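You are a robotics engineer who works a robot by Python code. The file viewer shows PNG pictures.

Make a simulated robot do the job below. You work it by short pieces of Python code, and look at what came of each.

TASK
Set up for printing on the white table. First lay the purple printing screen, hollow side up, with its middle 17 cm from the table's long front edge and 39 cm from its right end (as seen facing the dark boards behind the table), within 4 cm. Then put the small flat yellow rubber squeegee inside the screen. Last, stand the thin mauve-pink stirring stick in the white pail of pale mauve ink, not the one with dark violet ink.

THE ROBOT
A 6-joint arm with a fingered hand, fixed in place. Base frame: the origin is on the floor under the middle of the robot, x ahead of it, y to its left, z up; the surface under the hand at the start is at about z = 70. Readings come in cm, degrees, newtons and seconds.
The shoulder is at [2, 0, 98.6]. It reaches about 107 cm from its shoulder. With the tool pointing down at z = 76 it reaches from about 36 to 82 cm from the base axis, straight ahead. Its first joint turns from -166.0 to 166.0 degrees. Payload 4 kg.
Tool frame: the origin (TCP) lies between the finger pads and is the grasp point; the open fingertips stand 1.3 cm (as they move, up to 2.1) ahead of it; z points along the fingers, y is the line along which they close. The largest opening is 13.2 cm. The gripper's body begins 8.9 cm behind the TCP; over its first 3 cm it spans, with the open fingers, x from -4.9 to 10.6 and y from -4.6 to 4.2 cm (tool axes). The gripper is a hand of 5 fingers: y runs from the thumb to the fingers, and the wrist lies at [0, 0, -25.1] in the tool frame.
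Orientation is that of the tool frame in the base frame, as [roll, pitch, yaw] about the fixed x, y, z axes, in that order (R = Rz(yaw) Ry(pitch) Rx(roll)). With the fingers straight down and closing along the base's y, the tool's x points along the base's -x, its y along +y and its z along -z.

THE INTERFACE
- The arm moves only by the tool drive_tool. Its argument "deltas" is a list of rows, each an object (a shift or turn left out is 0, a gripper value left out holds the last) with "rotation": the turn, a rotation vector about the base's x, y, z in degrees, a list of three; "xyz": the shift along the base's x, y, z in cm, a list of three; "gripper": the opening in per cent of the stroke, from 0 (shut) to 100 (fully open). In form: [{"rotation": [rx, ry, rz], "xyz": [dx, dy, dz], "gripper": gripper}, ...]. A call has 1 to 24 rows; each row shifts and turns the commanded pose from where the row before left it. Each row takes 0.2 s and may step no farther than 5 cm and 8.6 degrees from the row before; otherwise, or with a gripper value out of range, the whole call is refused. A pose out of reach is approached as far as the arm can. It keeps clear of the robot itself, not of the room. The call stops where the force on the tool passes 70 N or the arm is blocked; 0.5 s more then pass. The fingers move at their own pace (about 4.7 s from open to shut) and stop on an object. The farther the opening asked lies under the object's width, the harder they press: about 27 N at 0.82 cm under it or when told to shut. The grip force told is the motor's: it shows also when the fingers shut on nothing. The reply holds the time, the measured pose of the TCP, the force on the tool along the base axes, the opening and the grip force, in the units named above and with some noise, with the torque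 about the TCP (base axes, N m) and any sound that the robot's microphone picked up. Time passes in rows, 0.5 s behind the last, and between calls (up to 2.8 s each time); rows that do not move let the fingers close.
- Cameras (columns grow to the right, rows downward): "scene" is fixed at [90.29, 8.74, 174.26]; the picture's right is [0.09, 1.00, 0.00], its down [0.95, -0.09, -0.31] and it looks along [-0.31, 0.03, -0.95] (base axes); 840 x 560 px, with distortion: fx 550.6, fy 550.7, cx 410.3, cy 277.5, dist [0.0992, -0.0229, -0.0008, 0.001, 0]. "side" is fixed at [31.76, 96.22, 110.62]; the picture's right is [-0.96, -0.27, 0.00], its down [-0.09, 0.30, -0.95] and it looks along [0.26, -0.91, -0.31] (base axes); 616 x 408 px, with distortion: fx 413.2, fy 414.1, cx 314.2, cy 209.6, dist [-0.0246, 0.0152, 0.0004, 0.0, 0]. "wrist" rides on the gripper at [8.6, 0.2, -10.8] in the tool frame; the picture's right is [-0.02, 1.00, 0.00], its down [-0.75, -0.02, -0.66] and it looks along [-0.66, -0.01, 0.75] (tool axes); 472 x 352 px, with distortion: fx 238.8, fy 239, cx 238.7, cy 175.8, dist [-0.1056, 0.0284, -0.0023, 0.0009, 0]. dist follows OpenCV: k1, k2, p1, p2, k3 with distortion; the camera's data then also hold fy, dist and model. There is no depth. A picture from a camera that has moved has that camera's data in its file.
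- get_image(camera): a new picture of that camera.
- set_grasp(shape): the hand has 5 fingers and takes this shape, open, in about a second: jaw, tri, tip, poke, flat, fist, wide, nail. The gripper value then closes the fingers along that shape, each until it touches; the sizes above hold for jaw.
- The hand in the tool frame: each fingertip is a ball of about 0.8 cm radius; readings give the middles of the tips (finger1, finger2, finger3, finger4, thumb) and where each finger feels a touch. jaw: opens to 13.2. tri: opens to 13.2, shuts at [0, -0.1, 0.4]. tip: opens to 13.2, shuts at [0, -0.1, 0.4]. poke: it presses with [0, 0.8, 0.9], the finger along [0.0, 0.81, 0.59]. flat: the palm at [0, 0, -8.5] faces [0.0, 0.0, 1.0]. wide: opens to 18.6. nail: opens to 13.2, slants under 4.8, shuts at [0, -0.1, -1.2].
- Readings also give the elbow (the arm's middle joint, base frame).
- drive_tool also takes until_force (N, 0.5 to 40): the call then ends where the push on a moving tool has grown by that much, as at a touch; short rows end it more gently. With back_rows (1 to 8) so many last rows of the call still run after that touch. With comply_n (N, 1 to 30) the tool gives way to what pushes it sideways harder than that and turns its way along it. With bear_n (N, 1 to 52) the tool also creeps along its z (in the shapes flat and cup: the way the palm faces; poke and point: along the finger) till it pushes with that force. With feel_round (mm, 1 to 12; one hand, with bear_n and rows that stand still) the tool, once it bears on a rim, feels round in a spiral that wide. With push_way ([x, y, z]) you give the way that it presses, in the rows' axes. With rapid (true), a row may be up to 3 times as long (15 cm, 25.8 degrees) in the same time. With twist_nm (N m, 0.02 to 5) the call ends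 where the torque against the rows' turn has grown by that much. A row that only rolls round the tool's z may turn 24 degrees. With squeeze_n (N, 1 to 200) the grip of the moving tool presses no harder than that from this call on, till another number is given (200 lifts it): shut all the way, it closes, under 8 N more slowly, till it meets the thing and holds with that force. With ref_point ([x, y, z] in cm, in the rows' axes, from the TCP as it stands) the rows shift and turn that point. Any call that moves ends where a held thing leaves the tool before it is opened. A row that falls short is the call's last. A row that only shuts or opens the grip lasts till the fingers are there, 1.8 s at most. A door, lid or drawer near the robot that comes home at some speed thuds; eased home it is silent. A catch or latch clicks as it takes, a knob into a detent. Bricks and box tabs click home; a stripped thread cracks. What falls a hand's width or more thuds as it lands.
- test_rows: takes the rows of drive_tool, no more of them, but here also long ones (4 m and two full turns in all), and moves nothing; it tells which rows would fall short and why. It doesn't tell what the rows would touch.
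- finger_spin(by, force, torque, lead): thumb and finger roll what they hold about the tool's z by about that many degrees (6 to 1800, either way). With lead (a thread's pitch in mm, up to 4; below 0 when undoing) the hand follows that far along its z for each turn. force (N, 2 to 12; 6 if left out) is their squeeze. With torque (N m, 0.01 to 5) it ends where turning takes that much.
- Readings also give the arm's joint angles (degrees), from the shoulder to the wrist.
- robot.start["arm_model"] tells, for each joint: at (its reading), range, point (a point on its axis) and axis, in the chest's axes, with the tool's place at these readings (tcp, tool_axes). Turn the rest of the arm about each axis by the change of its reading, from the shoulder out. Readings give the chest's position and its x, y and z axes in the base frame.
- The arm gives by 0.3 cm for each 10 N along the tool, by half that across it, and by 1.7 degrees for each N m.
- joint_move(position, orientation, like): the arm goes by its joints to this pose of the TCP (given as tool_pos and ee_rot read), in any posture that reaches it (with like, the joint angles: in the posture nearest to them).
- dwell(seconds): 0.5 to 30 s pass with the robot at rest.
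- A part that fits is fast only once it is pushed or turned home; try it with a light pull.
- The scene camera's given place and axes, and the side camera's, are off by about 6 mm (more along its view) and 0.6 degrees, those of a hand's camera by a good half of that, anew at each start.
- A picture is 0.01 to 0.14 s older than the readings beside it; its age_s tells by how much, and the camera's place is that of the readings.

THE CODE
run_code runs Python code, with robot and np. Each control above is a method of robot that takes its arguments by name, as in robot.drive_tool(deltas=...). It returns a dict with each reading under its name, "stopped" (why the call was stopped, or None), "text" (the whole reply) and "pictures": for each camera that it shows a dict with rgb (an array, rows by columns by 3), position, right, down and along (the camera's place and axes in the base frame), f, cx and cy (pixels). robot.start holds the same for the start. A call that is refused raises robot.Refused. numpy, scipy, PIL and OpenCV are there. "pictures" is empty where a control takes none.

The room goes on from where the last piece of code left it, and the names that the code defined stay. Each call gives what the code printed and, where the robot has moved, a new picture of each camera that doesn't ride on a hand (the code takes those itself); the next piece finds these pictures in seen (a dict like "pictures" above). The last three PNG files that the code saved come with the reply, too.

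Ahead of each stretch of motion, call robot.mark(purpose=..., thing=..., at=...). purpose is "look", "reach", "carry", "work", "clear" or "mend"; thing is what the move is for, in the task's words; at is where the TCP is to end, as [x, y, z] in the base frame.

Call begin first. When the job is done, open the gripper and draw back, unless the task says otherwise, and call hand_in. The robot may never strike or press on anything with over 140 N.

Request:
begin()

```text
The code runs in /workdir/runs/start0.
t: 0.0
tool_pos: [48.0, 7.44, 103.66]
ee_rot: [180.0, 0.1, -179.9]
force: [-0.8, 0.2, -0.2]
wrist_torque: [-0.01, -0.01, -0.03]
grip_width: 13.18
grip_force: 0.1
shape: jaw
fingertips: [[3.52, 7.45, 0.46], [1.28, 7.39, 0.44], [-1.27, 7.38, 0.48], [-3.56, 7.38, 0.54], [0.01, -7.64, 0.28]]
joint angles: [-9.1, 11.7, 0.0, 106.8, -0.1, 61.4, -80.9]
elbow: [14.86, 2.14, 142.34]
chest position: [-0.05, -0.03, 98.56]
chest axes: [[1.0, 0.0, 0.0], [0.0, 1.0, 0.0], [0.0, 0.0, 1.0]]
at 0 s; pictures: scene, side
```

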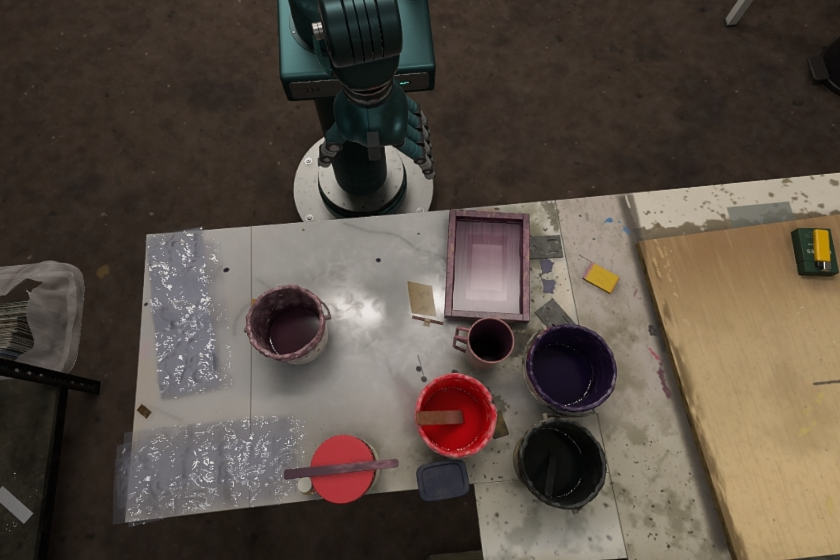

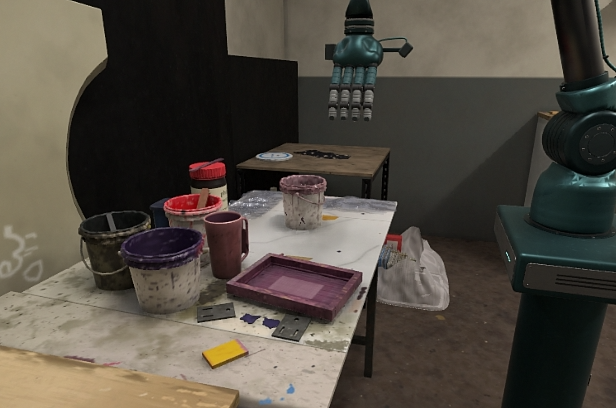

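```python
import numpy as np, cv2, os
from PIL import Image
print(robot.start.keys())
for k,v in robot.start['pictures'].items():
    print(k,{a:(b if a!='rgb' else b.shape) for a,b in v.items()})
print(robot.start['arm_model'])
w=robot.get_image(camera='wrist')
print(w.keys())
print({a:(b if a!='rgb' else b.shape) for a,b in w['pictures']['wrist'].items()})
P0=dict(robot.start['pictures']); P0['wrist']=w['pictures']['wrist']
def crop(p,box,s,name):
    im=Image.fromarray(p['rgb']).crop(box); im=im.resize((im.width*s,im.height*s),Image.BICUBIC); im.save(name)
crop(P0['scene'],(100,170,700,560),3,'a.png')
crop(P0['side'],(0,100,450,408),4,'b.png')
crop(P0['wrist'],(0,0,472,352),3,'c.png')
```

```text
dict_keys(['stopped', 'text', 't', 'tool_pos', 'ee_rot', 'force', 'wrist_torque', 'grip_width', 'grip_force', 'shape', 'fingertips', 'joint angles', 'elbow', 'chest position', 'chest axes', 'pictures', 'arm_model'])
scene {'position': array([ 90.29,   8.74, 174.26]), 'right': array([0.0925, 0.9957, 0.    ]), 'down': array([ 0.9457, -0.0878, -0.313 ]), 'along': array([-0.3116,  0.0289, -0.9498]), 'f': 550.6, 'cx': 410.3, 'cy': 277.5, 'fy': 550.7, 'dist': array([ 0.0992, -0.0229, -0.0008,  0.001 ,  0.    ]), 'model': 'radial', 'age_s': 0.043, 'rgb': (560, 840, 3)}
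wrist {'position': array([ 39.41,   7.41, 114.29]), 'right': array([2.010e-02, 9.998e-01, 4.000e-04]), 'down': array([ 0.7522, -0.0153,  0.6587]), 'along': array([ 0.6586, -0.0129, -0.7524]), 'f': 238.8, 'cx': 238.7, 'cy': 175.8, 'fy': 239.0, 'dist': array([-0.1056,  0.0284, -0.0023,  0.0009,  0.    ]), 'model': 'radial', 'age_s': 0.042, 'rgb': (352, 472, 3)}
side {'position': array([ 31.76,  96.22, 110.62]), 'right': array([-0.9617, -0.2742,  0.    ]), 'down': array([-0.0852,  0.2987, -0.9505]), 'along': array([ 0.2606, -0.9141, -0.3106]), 'f': 413.2, 'cx': 314.2, 'cy': 209.6, 'fy': 414.1, 'dist': array([-0.0246,  0.0152,  0.0004,  0.    ,  0.    ]), 'model': 'radial', 'age_s': 0.028, 'rgb': (408, 616, 3)}
{'at': [-9.1, 11.72, 0.0, 106.81, -0.05, 61.42, -80.86], 'range': [[-164.0, 164.0], [-84.0, 118.0], [0.0, 0.0], [2.0, 147.0], [-84.0, 84.0], [-115.0, 115.0], [-172.0, 172.0]], 'point': [[2.0, 0.0, -17.61], [2.0, 0.0, 0.0], [4.74, 0.44, 13.36], [15.02, 2.08, 43.7], [40.63, 6.18, 34.2], [47.92, 7.36, 30.19], [47.93, 7.36, 23.19]], 'axis': [[0.0, 0.0, -1.0], [-0.1581, 0.9874, 0.0], [0.0, 0.0, 0.0], [-0.1581, 0.9874, 0.0], [-0.4716, -0.0755, -0.8786], [-0.1589, 0.9873, 0.0004], [0.0008, 0.0006, -1.0]], 'slides': [False, False, False, False, False, False, False], 'tcp': [47.94, 7.37, 5.05], 'tool_axes': [[-1.0, 0.0, -0.0008], [0.0, 1.0, 0.0006], [0.0008, 0.0006, -1.0]]}
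dict_keys(['stopped', 'text', 'taken', 'pictures'])
{'position': array([ 39.41,   7.41, 114.29]), 'right': array([2.010e-02, 9.998e-01, 4.000e-04]), 'down': array([ 0.7522, -0.0153,  0.6587]), 'along': array([ 0.6586, -0.0129, -0.7524]), 'f': 238.8, 'cx': 238.7, 'cy': 175.8, 'fy': 239.0, 'dist': array([-0.1056,  0.0284, -0.0023,  0.0009,  0.    ]), 'model': 'radial', 'age_s': 0.042, 'rgb': (352, 472, 3)}
at 0 s; pictures: a.png, b.png, c.png
```

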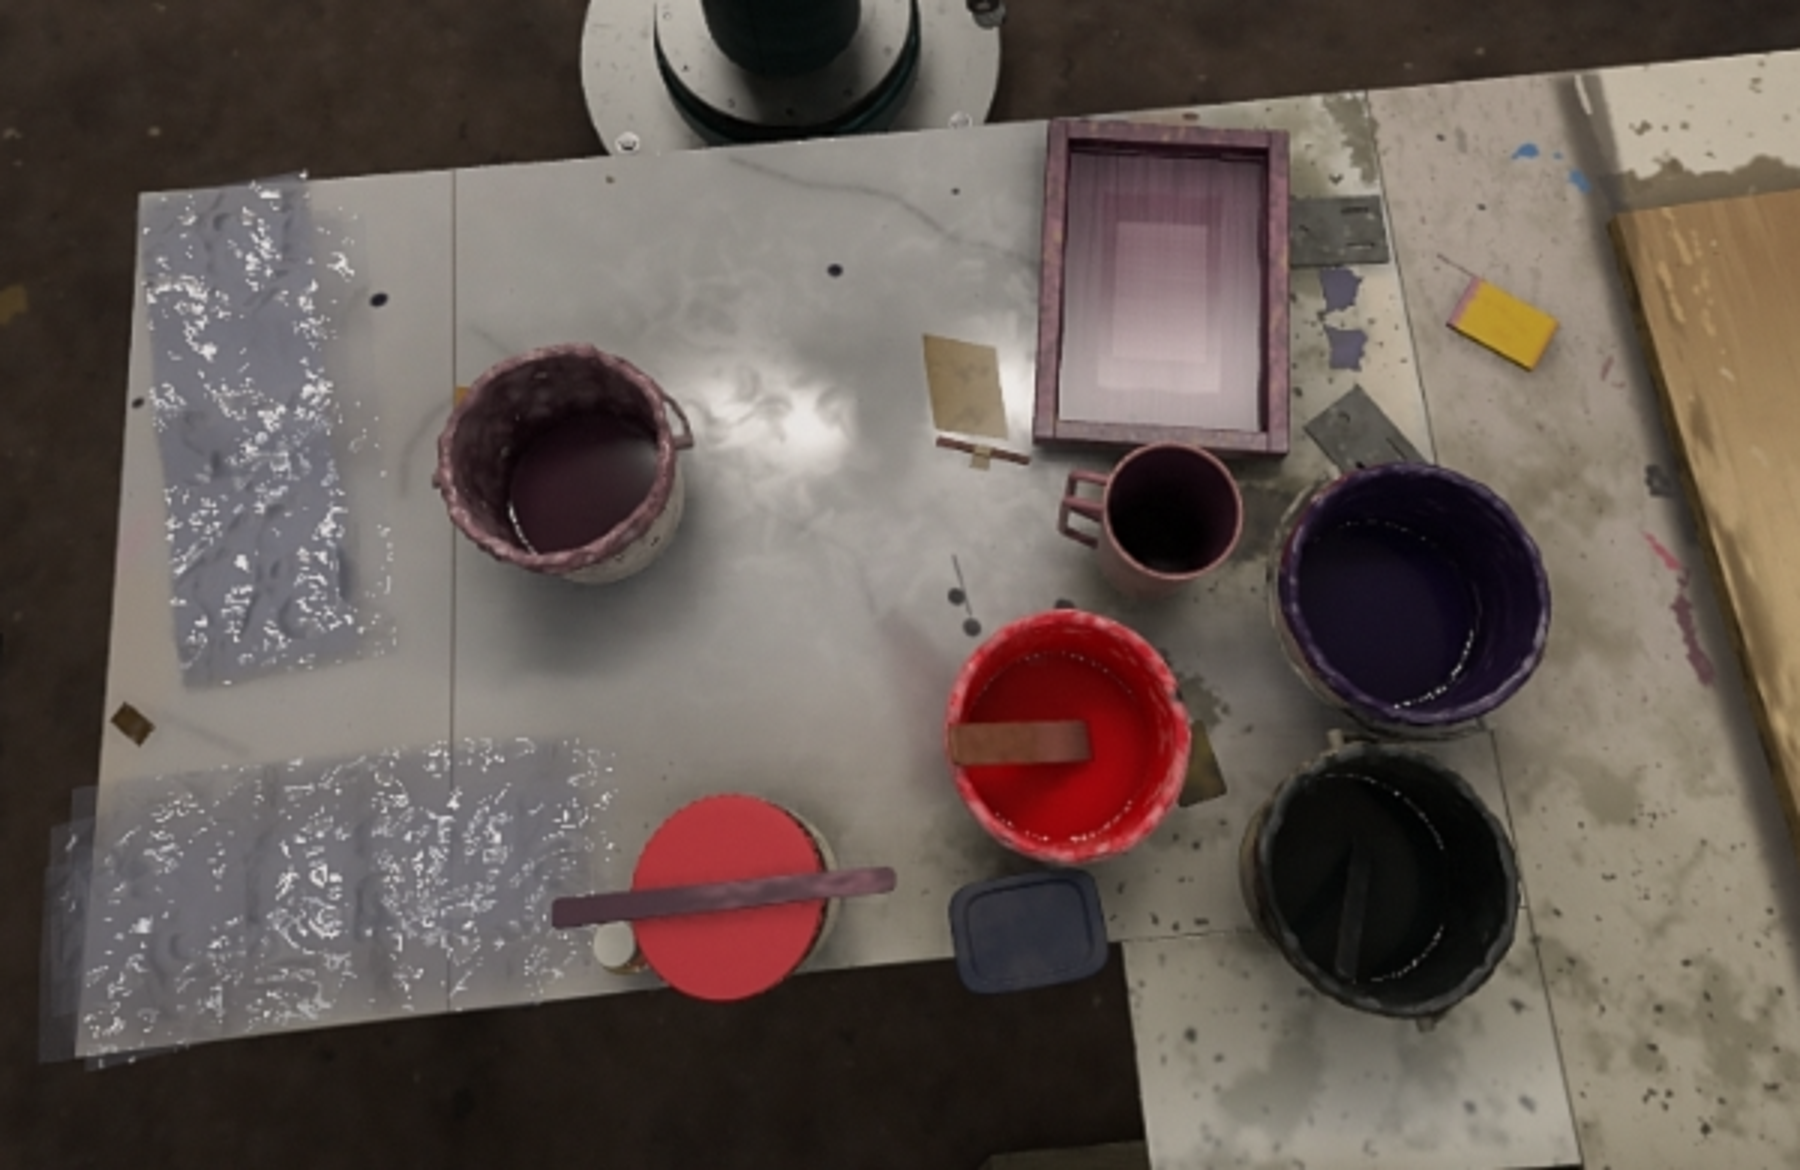

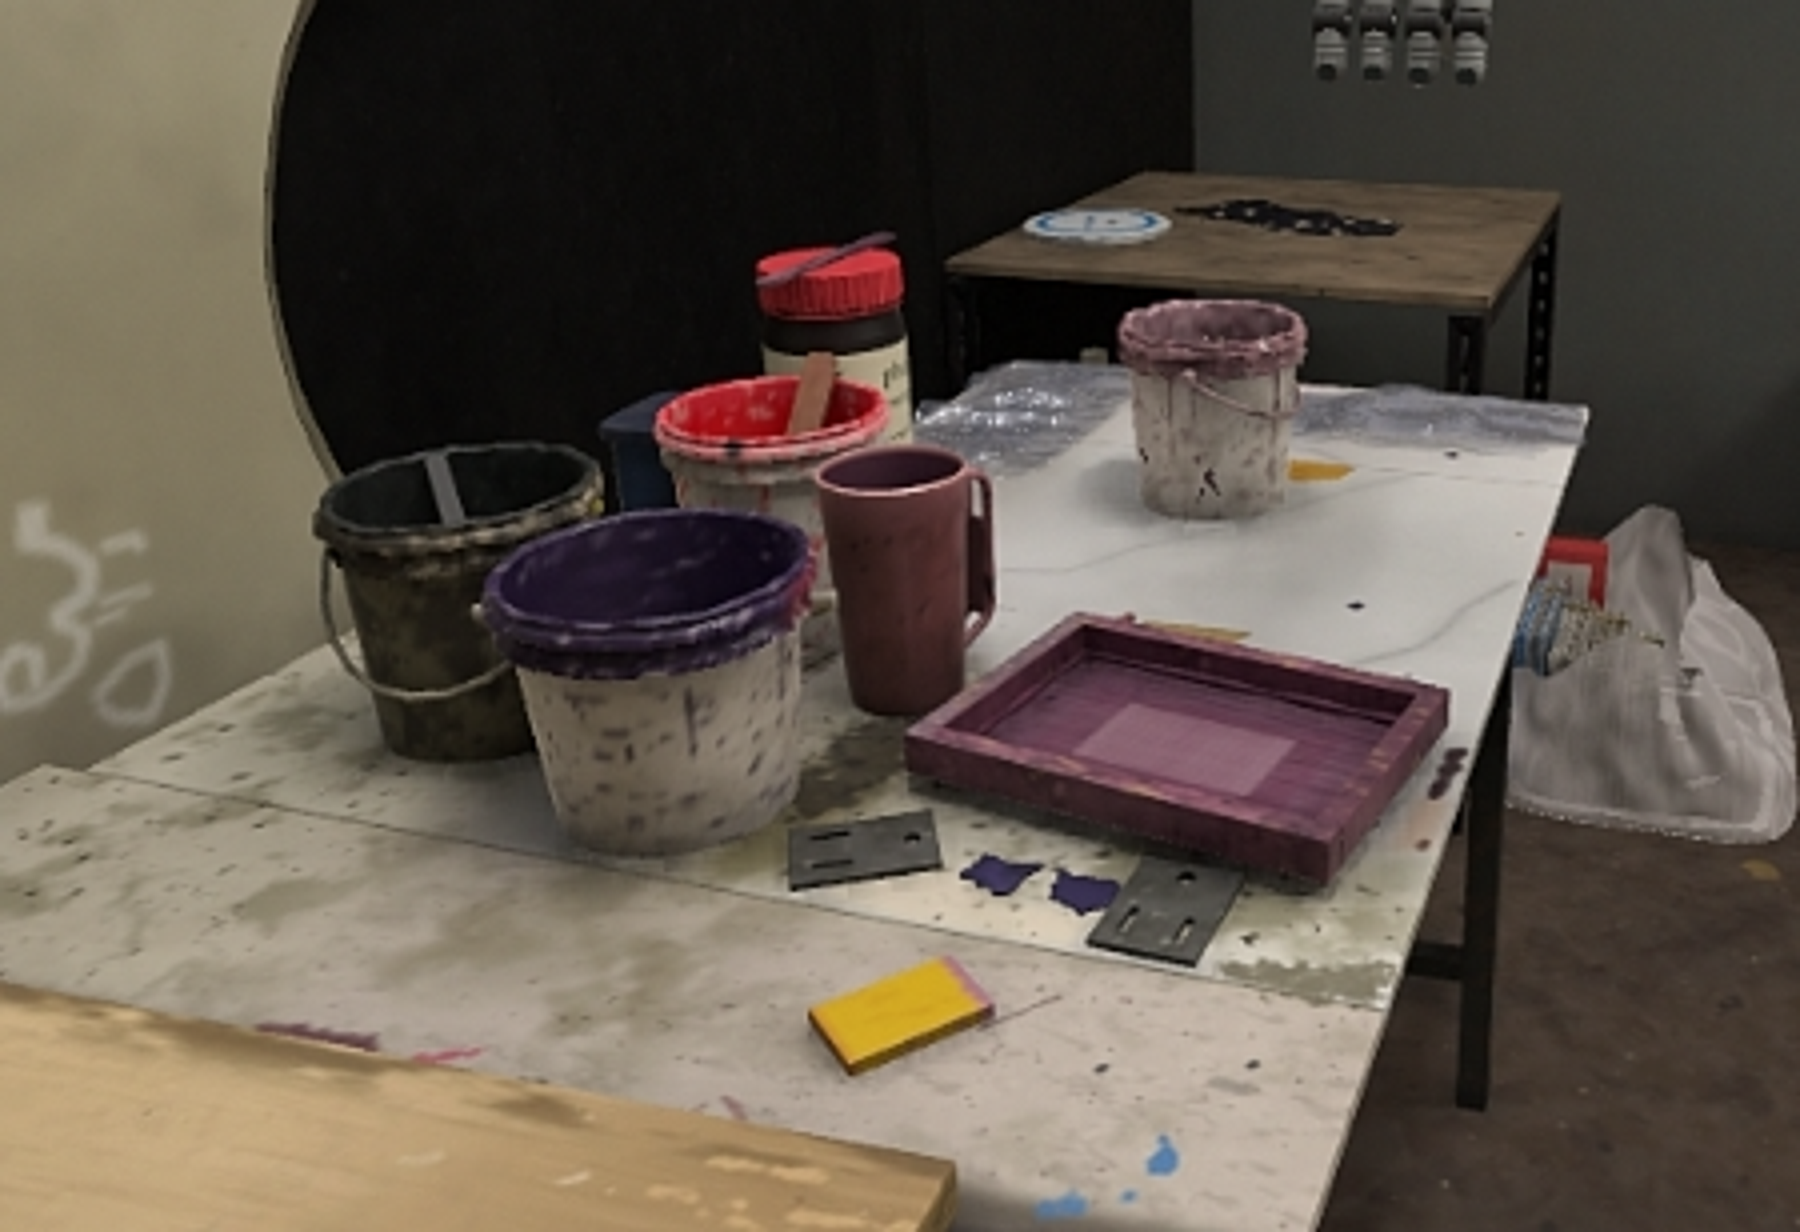

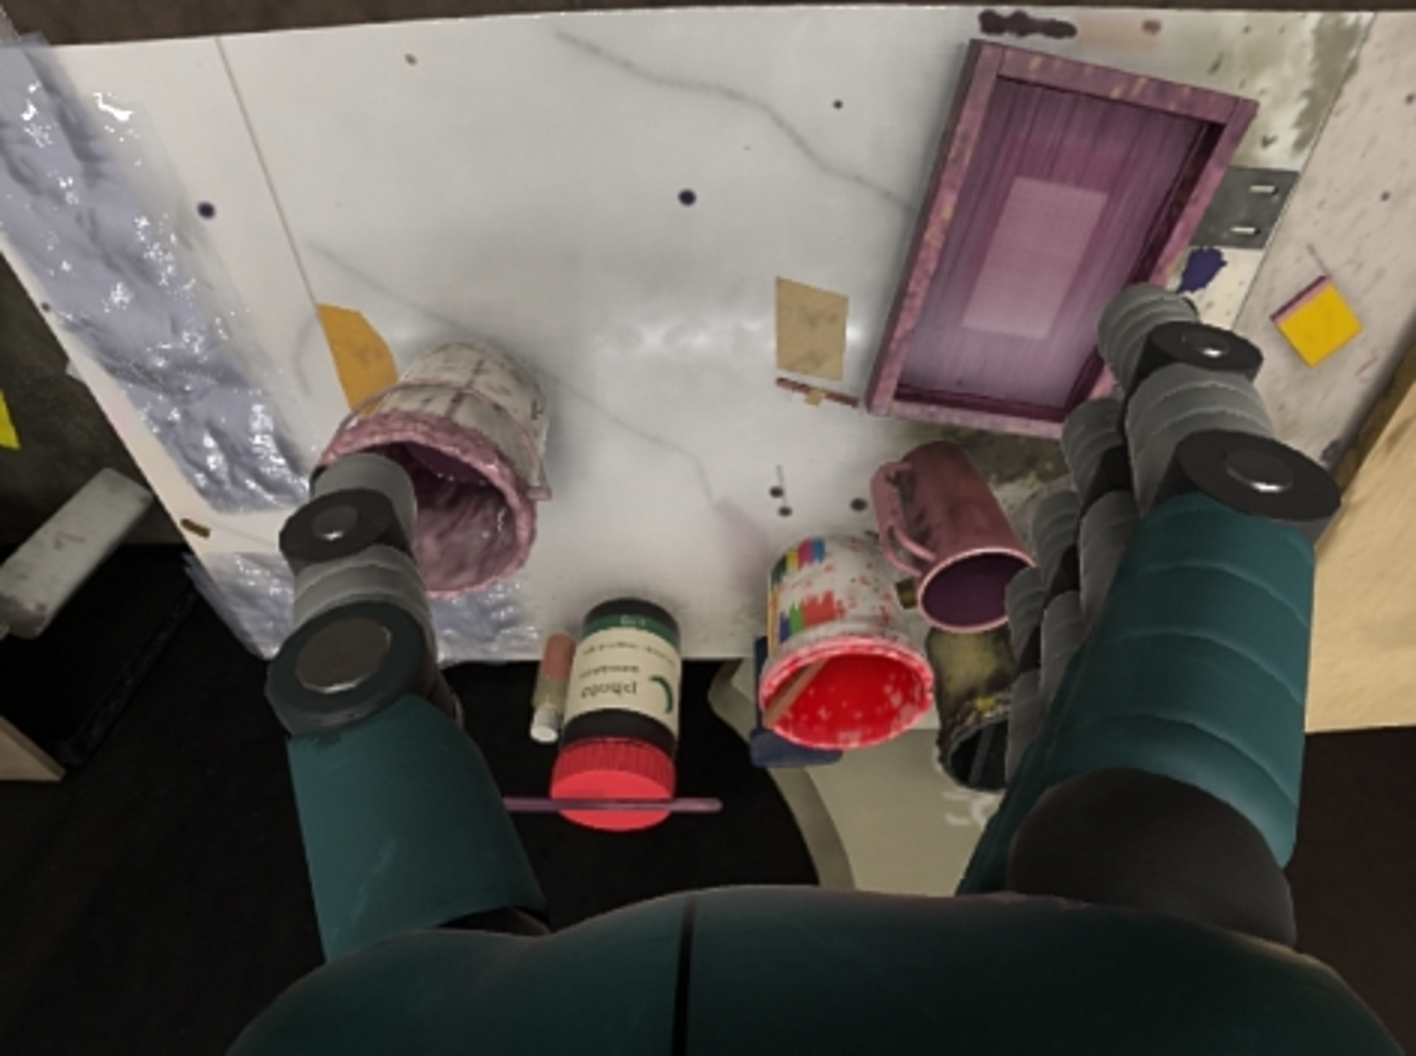

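```python
def K(p): return np.array([[p['f'],0,p['cx']],[0,p['fy'],p['cy']],[0,0,1.]])
def Rc(p): return np.array([p['right'],p['down'],p['along']],float)
def ray(p,uv):
    n=cv2.undistortPointsIter(np.array([[uv]],float),K(p),np.array(p['dist'],float),None,None,(3,100,1e-9))[0,0]
    d=Rc(p).T@np.array([n[0],n[1],1]); return np.array(p['position'],float),d/np.linalg.norm(d)
def onz(p,uv,z):
    o,d=ray(p,uv); return o+d*(z-o[2])/d[2]
def proj(p,X):
    X=np.atleast_2d(np.array(X,float)); Y=(X-p['position'])@Rc(p).T
    return cv2.projectPoints(Y,np.zeros(3),np.zeros(3),K(p),np.array(p['dist'],float))[0][:,0]
def tri(obs):
    A=np.zeros((3,3));b=np.zeros(3);rs=[]
    for p,uv in obs:
        o,d=ray(p,uv);M=np.eye(3)-np.outer(d,d);A+=M;b+=M@o;rs.append((o,M))
    X=np.linalg.solve(A,b); return X,[round(float(np.linalg.norm(M@(X-o))),2) for o,M in rs]
np.set_printoptions(precision=2,suppress=True,linewidth=150)
sc=lambda u,v:(100+(u+.5)/3-.5,170+(v+.5)/3-.5)
sd=lambda u,v:((u+.5)/4-.5,100+(v+.5)/4-.5)
wr=lambda u,v:((u+.5)/3-.5,(v+.5)/3-.5)
S,D,W=P0['scene'],P0['side'],P0['wrist']
pts={'dot1':(sc(835,270),sd(1356,605),wr(687,197)),
'dot2':(sc(379,299),sd(1452,454),wr(206,210)),
'dot3':(sc(955,190),None,wr(838,104)),
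'corner':(sc(140,192),sd(1588,407),None),
'scrA':(sc(1050,118),sd(1449,689),wr(972,40)),
'scrB':(sc(1288,131),sd(1335,840),wr(1257,101)),
'scrC':(sc(1288,451),sd(906,733),None),
'scrD':(sc(1034,437),sd(1078,612),wr(868,410)),
'sq1':(sc(1478,278),sd(995,1003),wr(1325,276)),
'sq2':(sc(1559,321),sd(850,1062),wr(1363,325)),
'sq3':(sc(1532,369),sd(808,1010),wr(1313,367)),
'sq4':(sc(1449,322),sd(948,956),wr(1273,320)),
'stickL':(sc(895,878),sd(759,283),wr(721,804)),
'stickR':(sc(553,913),sd(893,236),None),
'blue':(sc(1526,151),sd(1162,1157),None),
}
for k,v in pts.items():
    obs=[(p,uv) for p,uv in zip((S,D,W),v) if uv]
    print(k,*tri(obs),' on70:',[onz(p,uv,70)[:2] for p,uv in obs])
for uv in [(140,192),(455,170),(1040,120),(1367,91),(76,1056),(450,1010),(1120,942)]:
    print(uv,onz(S,sc(*uv),70))
crop(S,(430,195,640,380),8,'a.png')
crop(D,(180,200,400,380),8,'b.png')
crop(S,(230,270,430,520),6,'c.png')
```

```text
dot1 [51.72  5.57 69.92] [0.21, 0.32, 0.39]  on70: [array([51.72,  5.78]), array([51.32,  5.98]), array([52.05,  5.38])]
dot2 [ 50.96 -24.46  69.97] [0.11, 0.4, 0.4]  on70: [array([ 51.02, -24.34]), array([ 50.51, -24.06]), array([ 51.35, -24.63])]
dot3 [46.99 14.1  70.61] [0.23, 0.23]  on70: [array([46.69, 14.37]), array([47.13, 13.96])]
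corner [ 41.72 -40.14  69.73] [0.15, 0.15]  on70: [array([ 42.  , -39.96]), array([ 41.55, -39.53])]
scrA [43.39 20.62 72.58] [0.53, 0.16, 0.58]  on70: [array([41.95, 21.42]), array([44.  , 15.56]), array([43.97, 20.9 ])]
scrB [45.8  36.41 72.75] [0.35, 0.36, 0.48]  on70: [array([44.5 , 37.53]), array([46.44, 31.99]), array([46.63, 37.99])]
scrC [67.35 33.18 72.93] [0.16, 0.16]  on70: [array([66.83, 33.96]), array([69.99, 28.16])]
scrD [65.06 17.29 72.8 ] [0.27, 0.29, 0.29]  on70: [array([64.42, 17.8 ]), array([67.15, 11.57]), array([67.06, 17.77])]
sq1 [56.46 47.63 70.39] [0.45, 0.3, 0.42]  on70: [array([56.28, 48.25]), array([56.42, 47.03]), array([56.82, 47.55])]
sq2 [59.95 52.26 70.45] [0.36, 0.17, 0.34]  on70: [array([59.73, 52.84]), array([60.12, 51.68]), array([60.3 , 52.34])]
sq3 [63.05 49.98 70.52] [0.26, 0.23, 0.32]  on70: [array([62.81, 50.45]), array([63.18, 49.44]), array([63.6, 50.3])]
sq4 [59.46 45.29 70.45] [0.36, 0.22, 0.43]  on70: [array([59.14, 45.8 ]), array([59.51, 44.79]), array([59.98, 45.36])]
stickL [90.25  6.76 87.78] [0.17, 0.2, 0.14]  on70: [array([90.35,  6.52]), array([135.  , -62.24]), array([124.78,   6.2 ])]
stickR [ 89.96 -10.05  87.46] [0.37, 0.37]  on70: [array([ 90.28, -13.59]), array([133.43, -90.78])]
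blue [47.51 53.14 70.01] [0.06, 0.06]  on70: [array([47.56, 53.16]), array([47.47, 53.09])]
(140, 192) [ 42.   -39.96  70.  ]
(455, 170) [ 42.16 -19.36  70.  ]
(1040, 120) [42.04 20.72 70.  ]
(1367, 91) [42.05 43.36 70.  ]
(76, 1056) [ 94.79 -40.    70.  ]
(450, 1010) [ 94.81 -19.46  70.  ]
(1120, 942) [94.99 19.32 70.  ]
at 0 s; pictures: a.png, b.png, c.png
```

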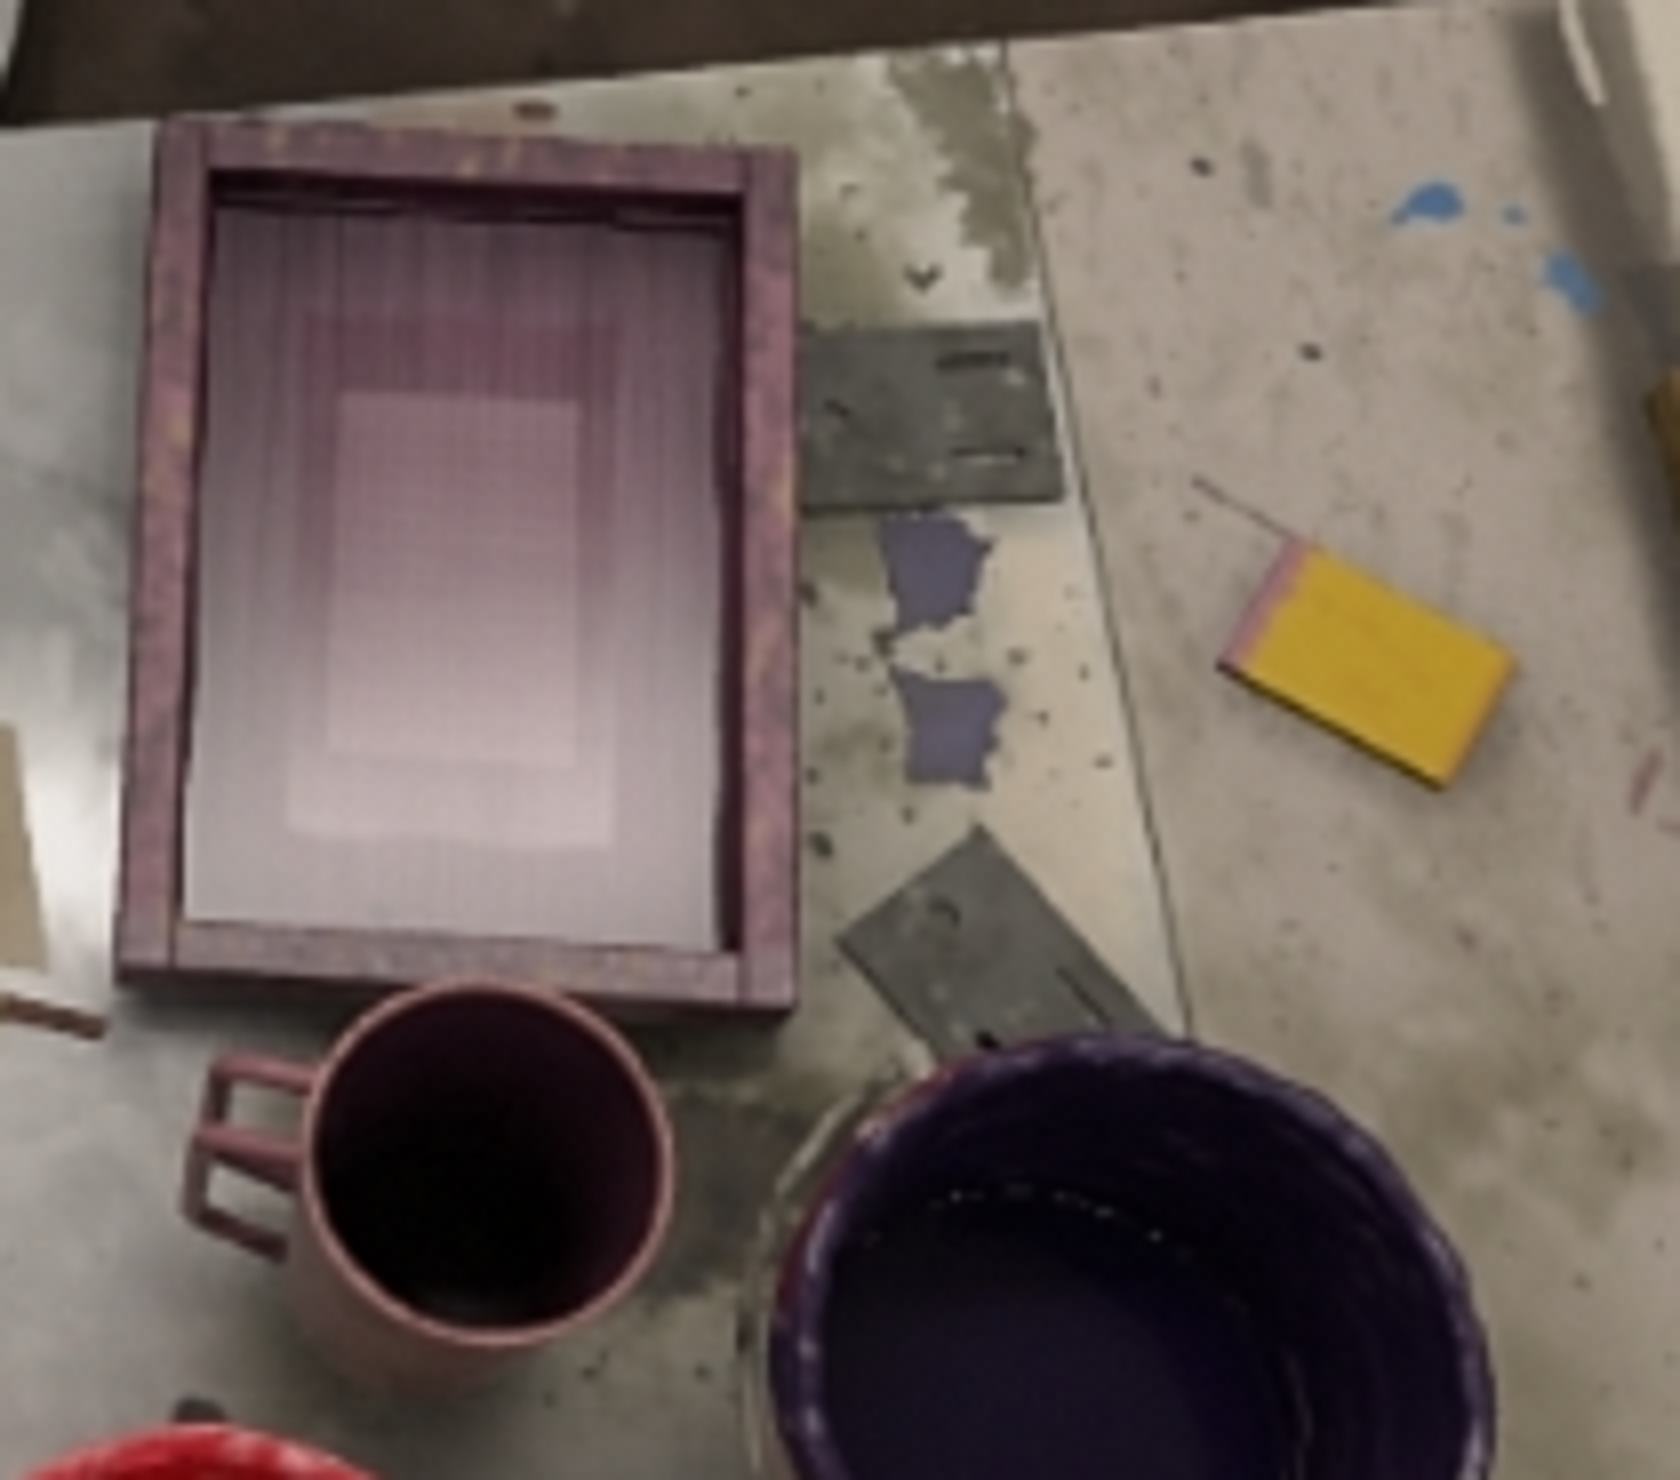

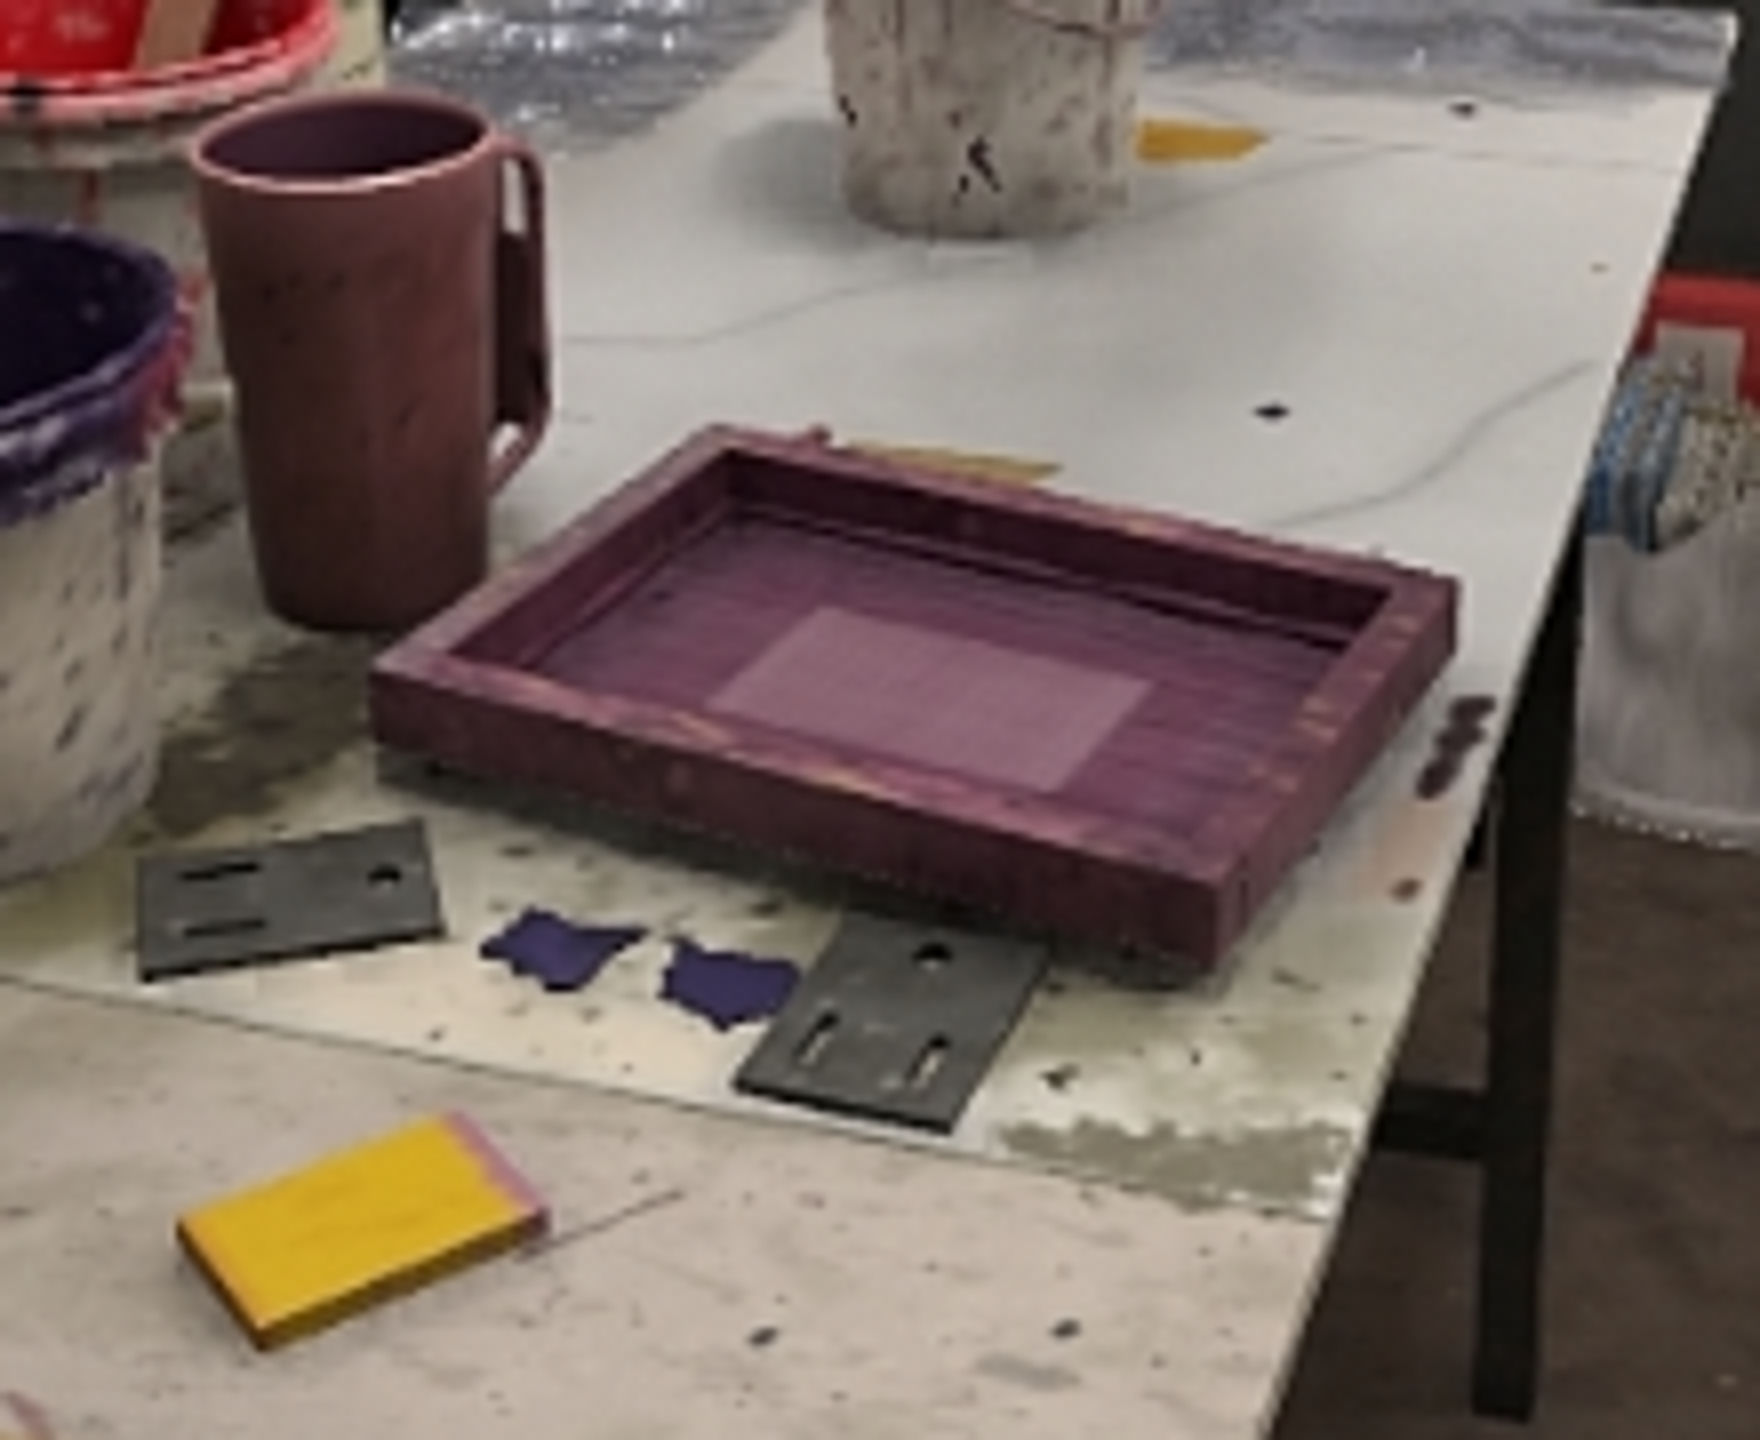

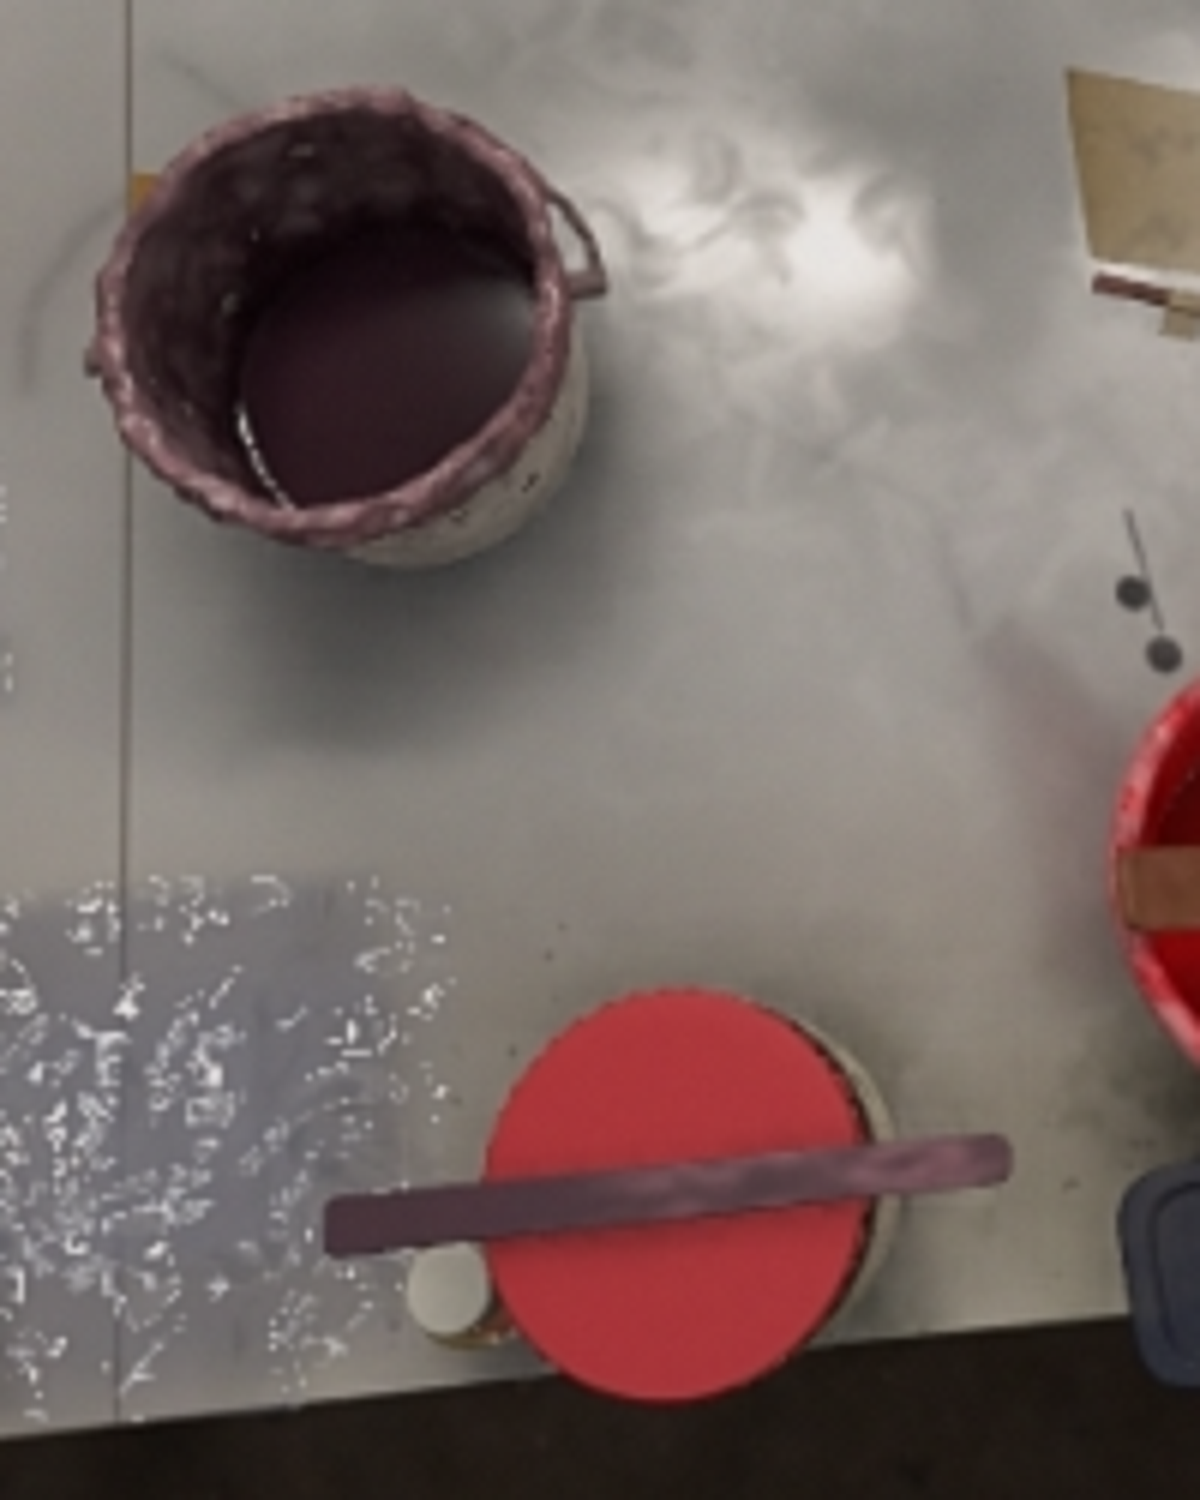

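```python
from scipy.optimize import least_squares
from scipy.spatial.transform import Rotation as Rot
c6=lambda u,v:(230+(u+.5)/6-.5,270+(v+.5)/6-.5)
s8=lambda u,v:(430+(u+.5)/8-.5,195+(v+.5)/8-.5)
d8=lambda u,v:(180+(u+.5)/8-.5,200+(v+.5)/8-.5)
def circ(c,r,n=360):
    t=np.linspace(0,2*np.pi,n); return np.c_[c[0]+r*np.cos(t),c[1]+r*np.sin(t),np.full(n,c[2])]
def fitc(obs,x0):
    def f(x):
        r=[]
        for p,uvs in obs:
            q=proj(p,circ(x[:3],x[3],2000))
            for uv in uvs: r.append(np.min(np.linalg.norm(q-uv,axis=1)))
        return r
    s=least_squares(f,x0,diff_step=1e-3); return s.x,np.round(s.fun,1)
print('pail rim',fitc([(S,[c6(*a) for a in [(97,310),(350,88),(570,290),(330,545),(170,160),(510,150),(160,480),(500,470)]]),(D,[sd(*a) for a in [(1118,325),(1308,325),(1213,298)]])],[64,-11,83,6.8]))
print('mug rim',fitc([(S,[s8(*a) for a in [(303,1160),(490,980),(675,1160),(495,1347)]]),(D,[d8(*a) for a in [(190,152),(500,130),(350,90),(330,193)]])],[73,25,84,4]))
print('jar lid',fitc([(S,[c6(*a) for a in [(485,1180),(680,988),(868,1190),(670,1402)]]),(D,[sd(*a) for a in [(756,268),(902,262),(815,247),(830,282)]])],[90,-1,87,5]))
print('violet rim',fitc([(S,[sc(*a) for a in [(1280,590),(1410,462),(1551,600),(1420,727)]]),(D,[sd(*a) for a in [(484,595),(815,545),(670,508),(620,632)]])],[76,39,82,7.5]))
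print('red rim',fitc([(S,[sc(*a) for a in [(946,735),(1070,609),(1192,735),(1070,863)]]),(D,[sd(*a) for a in [(655,420),(889,405),(770,375),(760,455)]])],[83,19,83,6.5]))
for a in [(1140,500),(1180,516),(1215,519),(1260,513),(1285,500)]: print('pail base side',onz(D,sd(*a),70))
for a in [(400,570),(480,552),(540,505),(580,430)]: print('pail base scene',onz(S,c6(*a),70))
for a in [(410,365),(460,341),(510,355),(540,390)]: print('pail base wrist',onz(W,wr(*a),70))
print('lug',tri([(S,c6(603,288)),(D,sd(1188,377)),(W,wr(548,494))]))
for a in [(937,441),(1029,461),(924,335),(997,346),(1007,438),(935,429)]: print('guide/tape',onz(S,sc(*a),70))
crop(D,(260,160,350,245),14,'a.png')
crop(W,(90,90,200,210),10,'b.png')
crop(D,(170,145,250,215),14,'c.png')
```

```text
pail rim (array([ 66.02, -10.32,  82.76,   6.65]), array([0.2, 0.7, 0.1, 0.5, 0.2, 0.3, 0.4, 0.8, 1.7, 2.1, 0.2]))
mug rim (array([72.29, 23.9 , 82.59,  3.92]), array([0.7, 0.8, 0.4, 0.8, 1.2, 1.2, 0.5, 0. ]))
jar lid (array([90.24, -1.42, 87.09,  4.76]), array([0.6, 0.8, 0. , 0.4, 0.8, 1.7, 1.3, 0.4]))
violet rim (array([77.8 , 36.58, 81.86,  7.31]), array([0.5, 0.7, 1.1, 0.8, 1.8, 0.6, 0.1, 0.9]))
red rim (array([83.81, 16.66, 82.47,  6.62]), array([0.5, 0.8, 0.3, 0.3, 1.1, 1. , 2.2, 1.1]))
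pail base side [70.17 -7.79 70.  ]
pail base side [66.42 -5.53 70.  ]
pail base side [63.91 -5.64 70.  ]
pail base side [61.24 -7.62 70.  ]
pail base side [ 60.24 -10.62  70.  ]
pail base scene [ 71.3  -11.09  70.  ]
pail base scene [70.98 -8.59 70.  ]
pail base scene [69.68 -6.66 70.  ]
pail base scene [67.39 -5.3  70.  ]
pail base wrist [ 62.61 -14.53  70.  ]
pail base wrist [ 60.94 -10.49  70.  ]
pail base wrist [62.11 -7.25 70.  ]
pail base wrist [64.91 -5.65 70.  ]
lug (array([65.4 , -3.16, 80.83]), [0.29, 0.48, 0.28])
guide/tape [64.11 11.5  70.  ]
guide/tape [65.98 17.29 70.  ]
guide/tape [56.84 11.32 70.  ]
guide/tape [58.04 16.05 70.  ]
guide/tape [64.33 16.04 70.  ]
guide/tape [63.3  11.44 70.  ]
at 0 s; pictures: a.png, b.png, c.png
```

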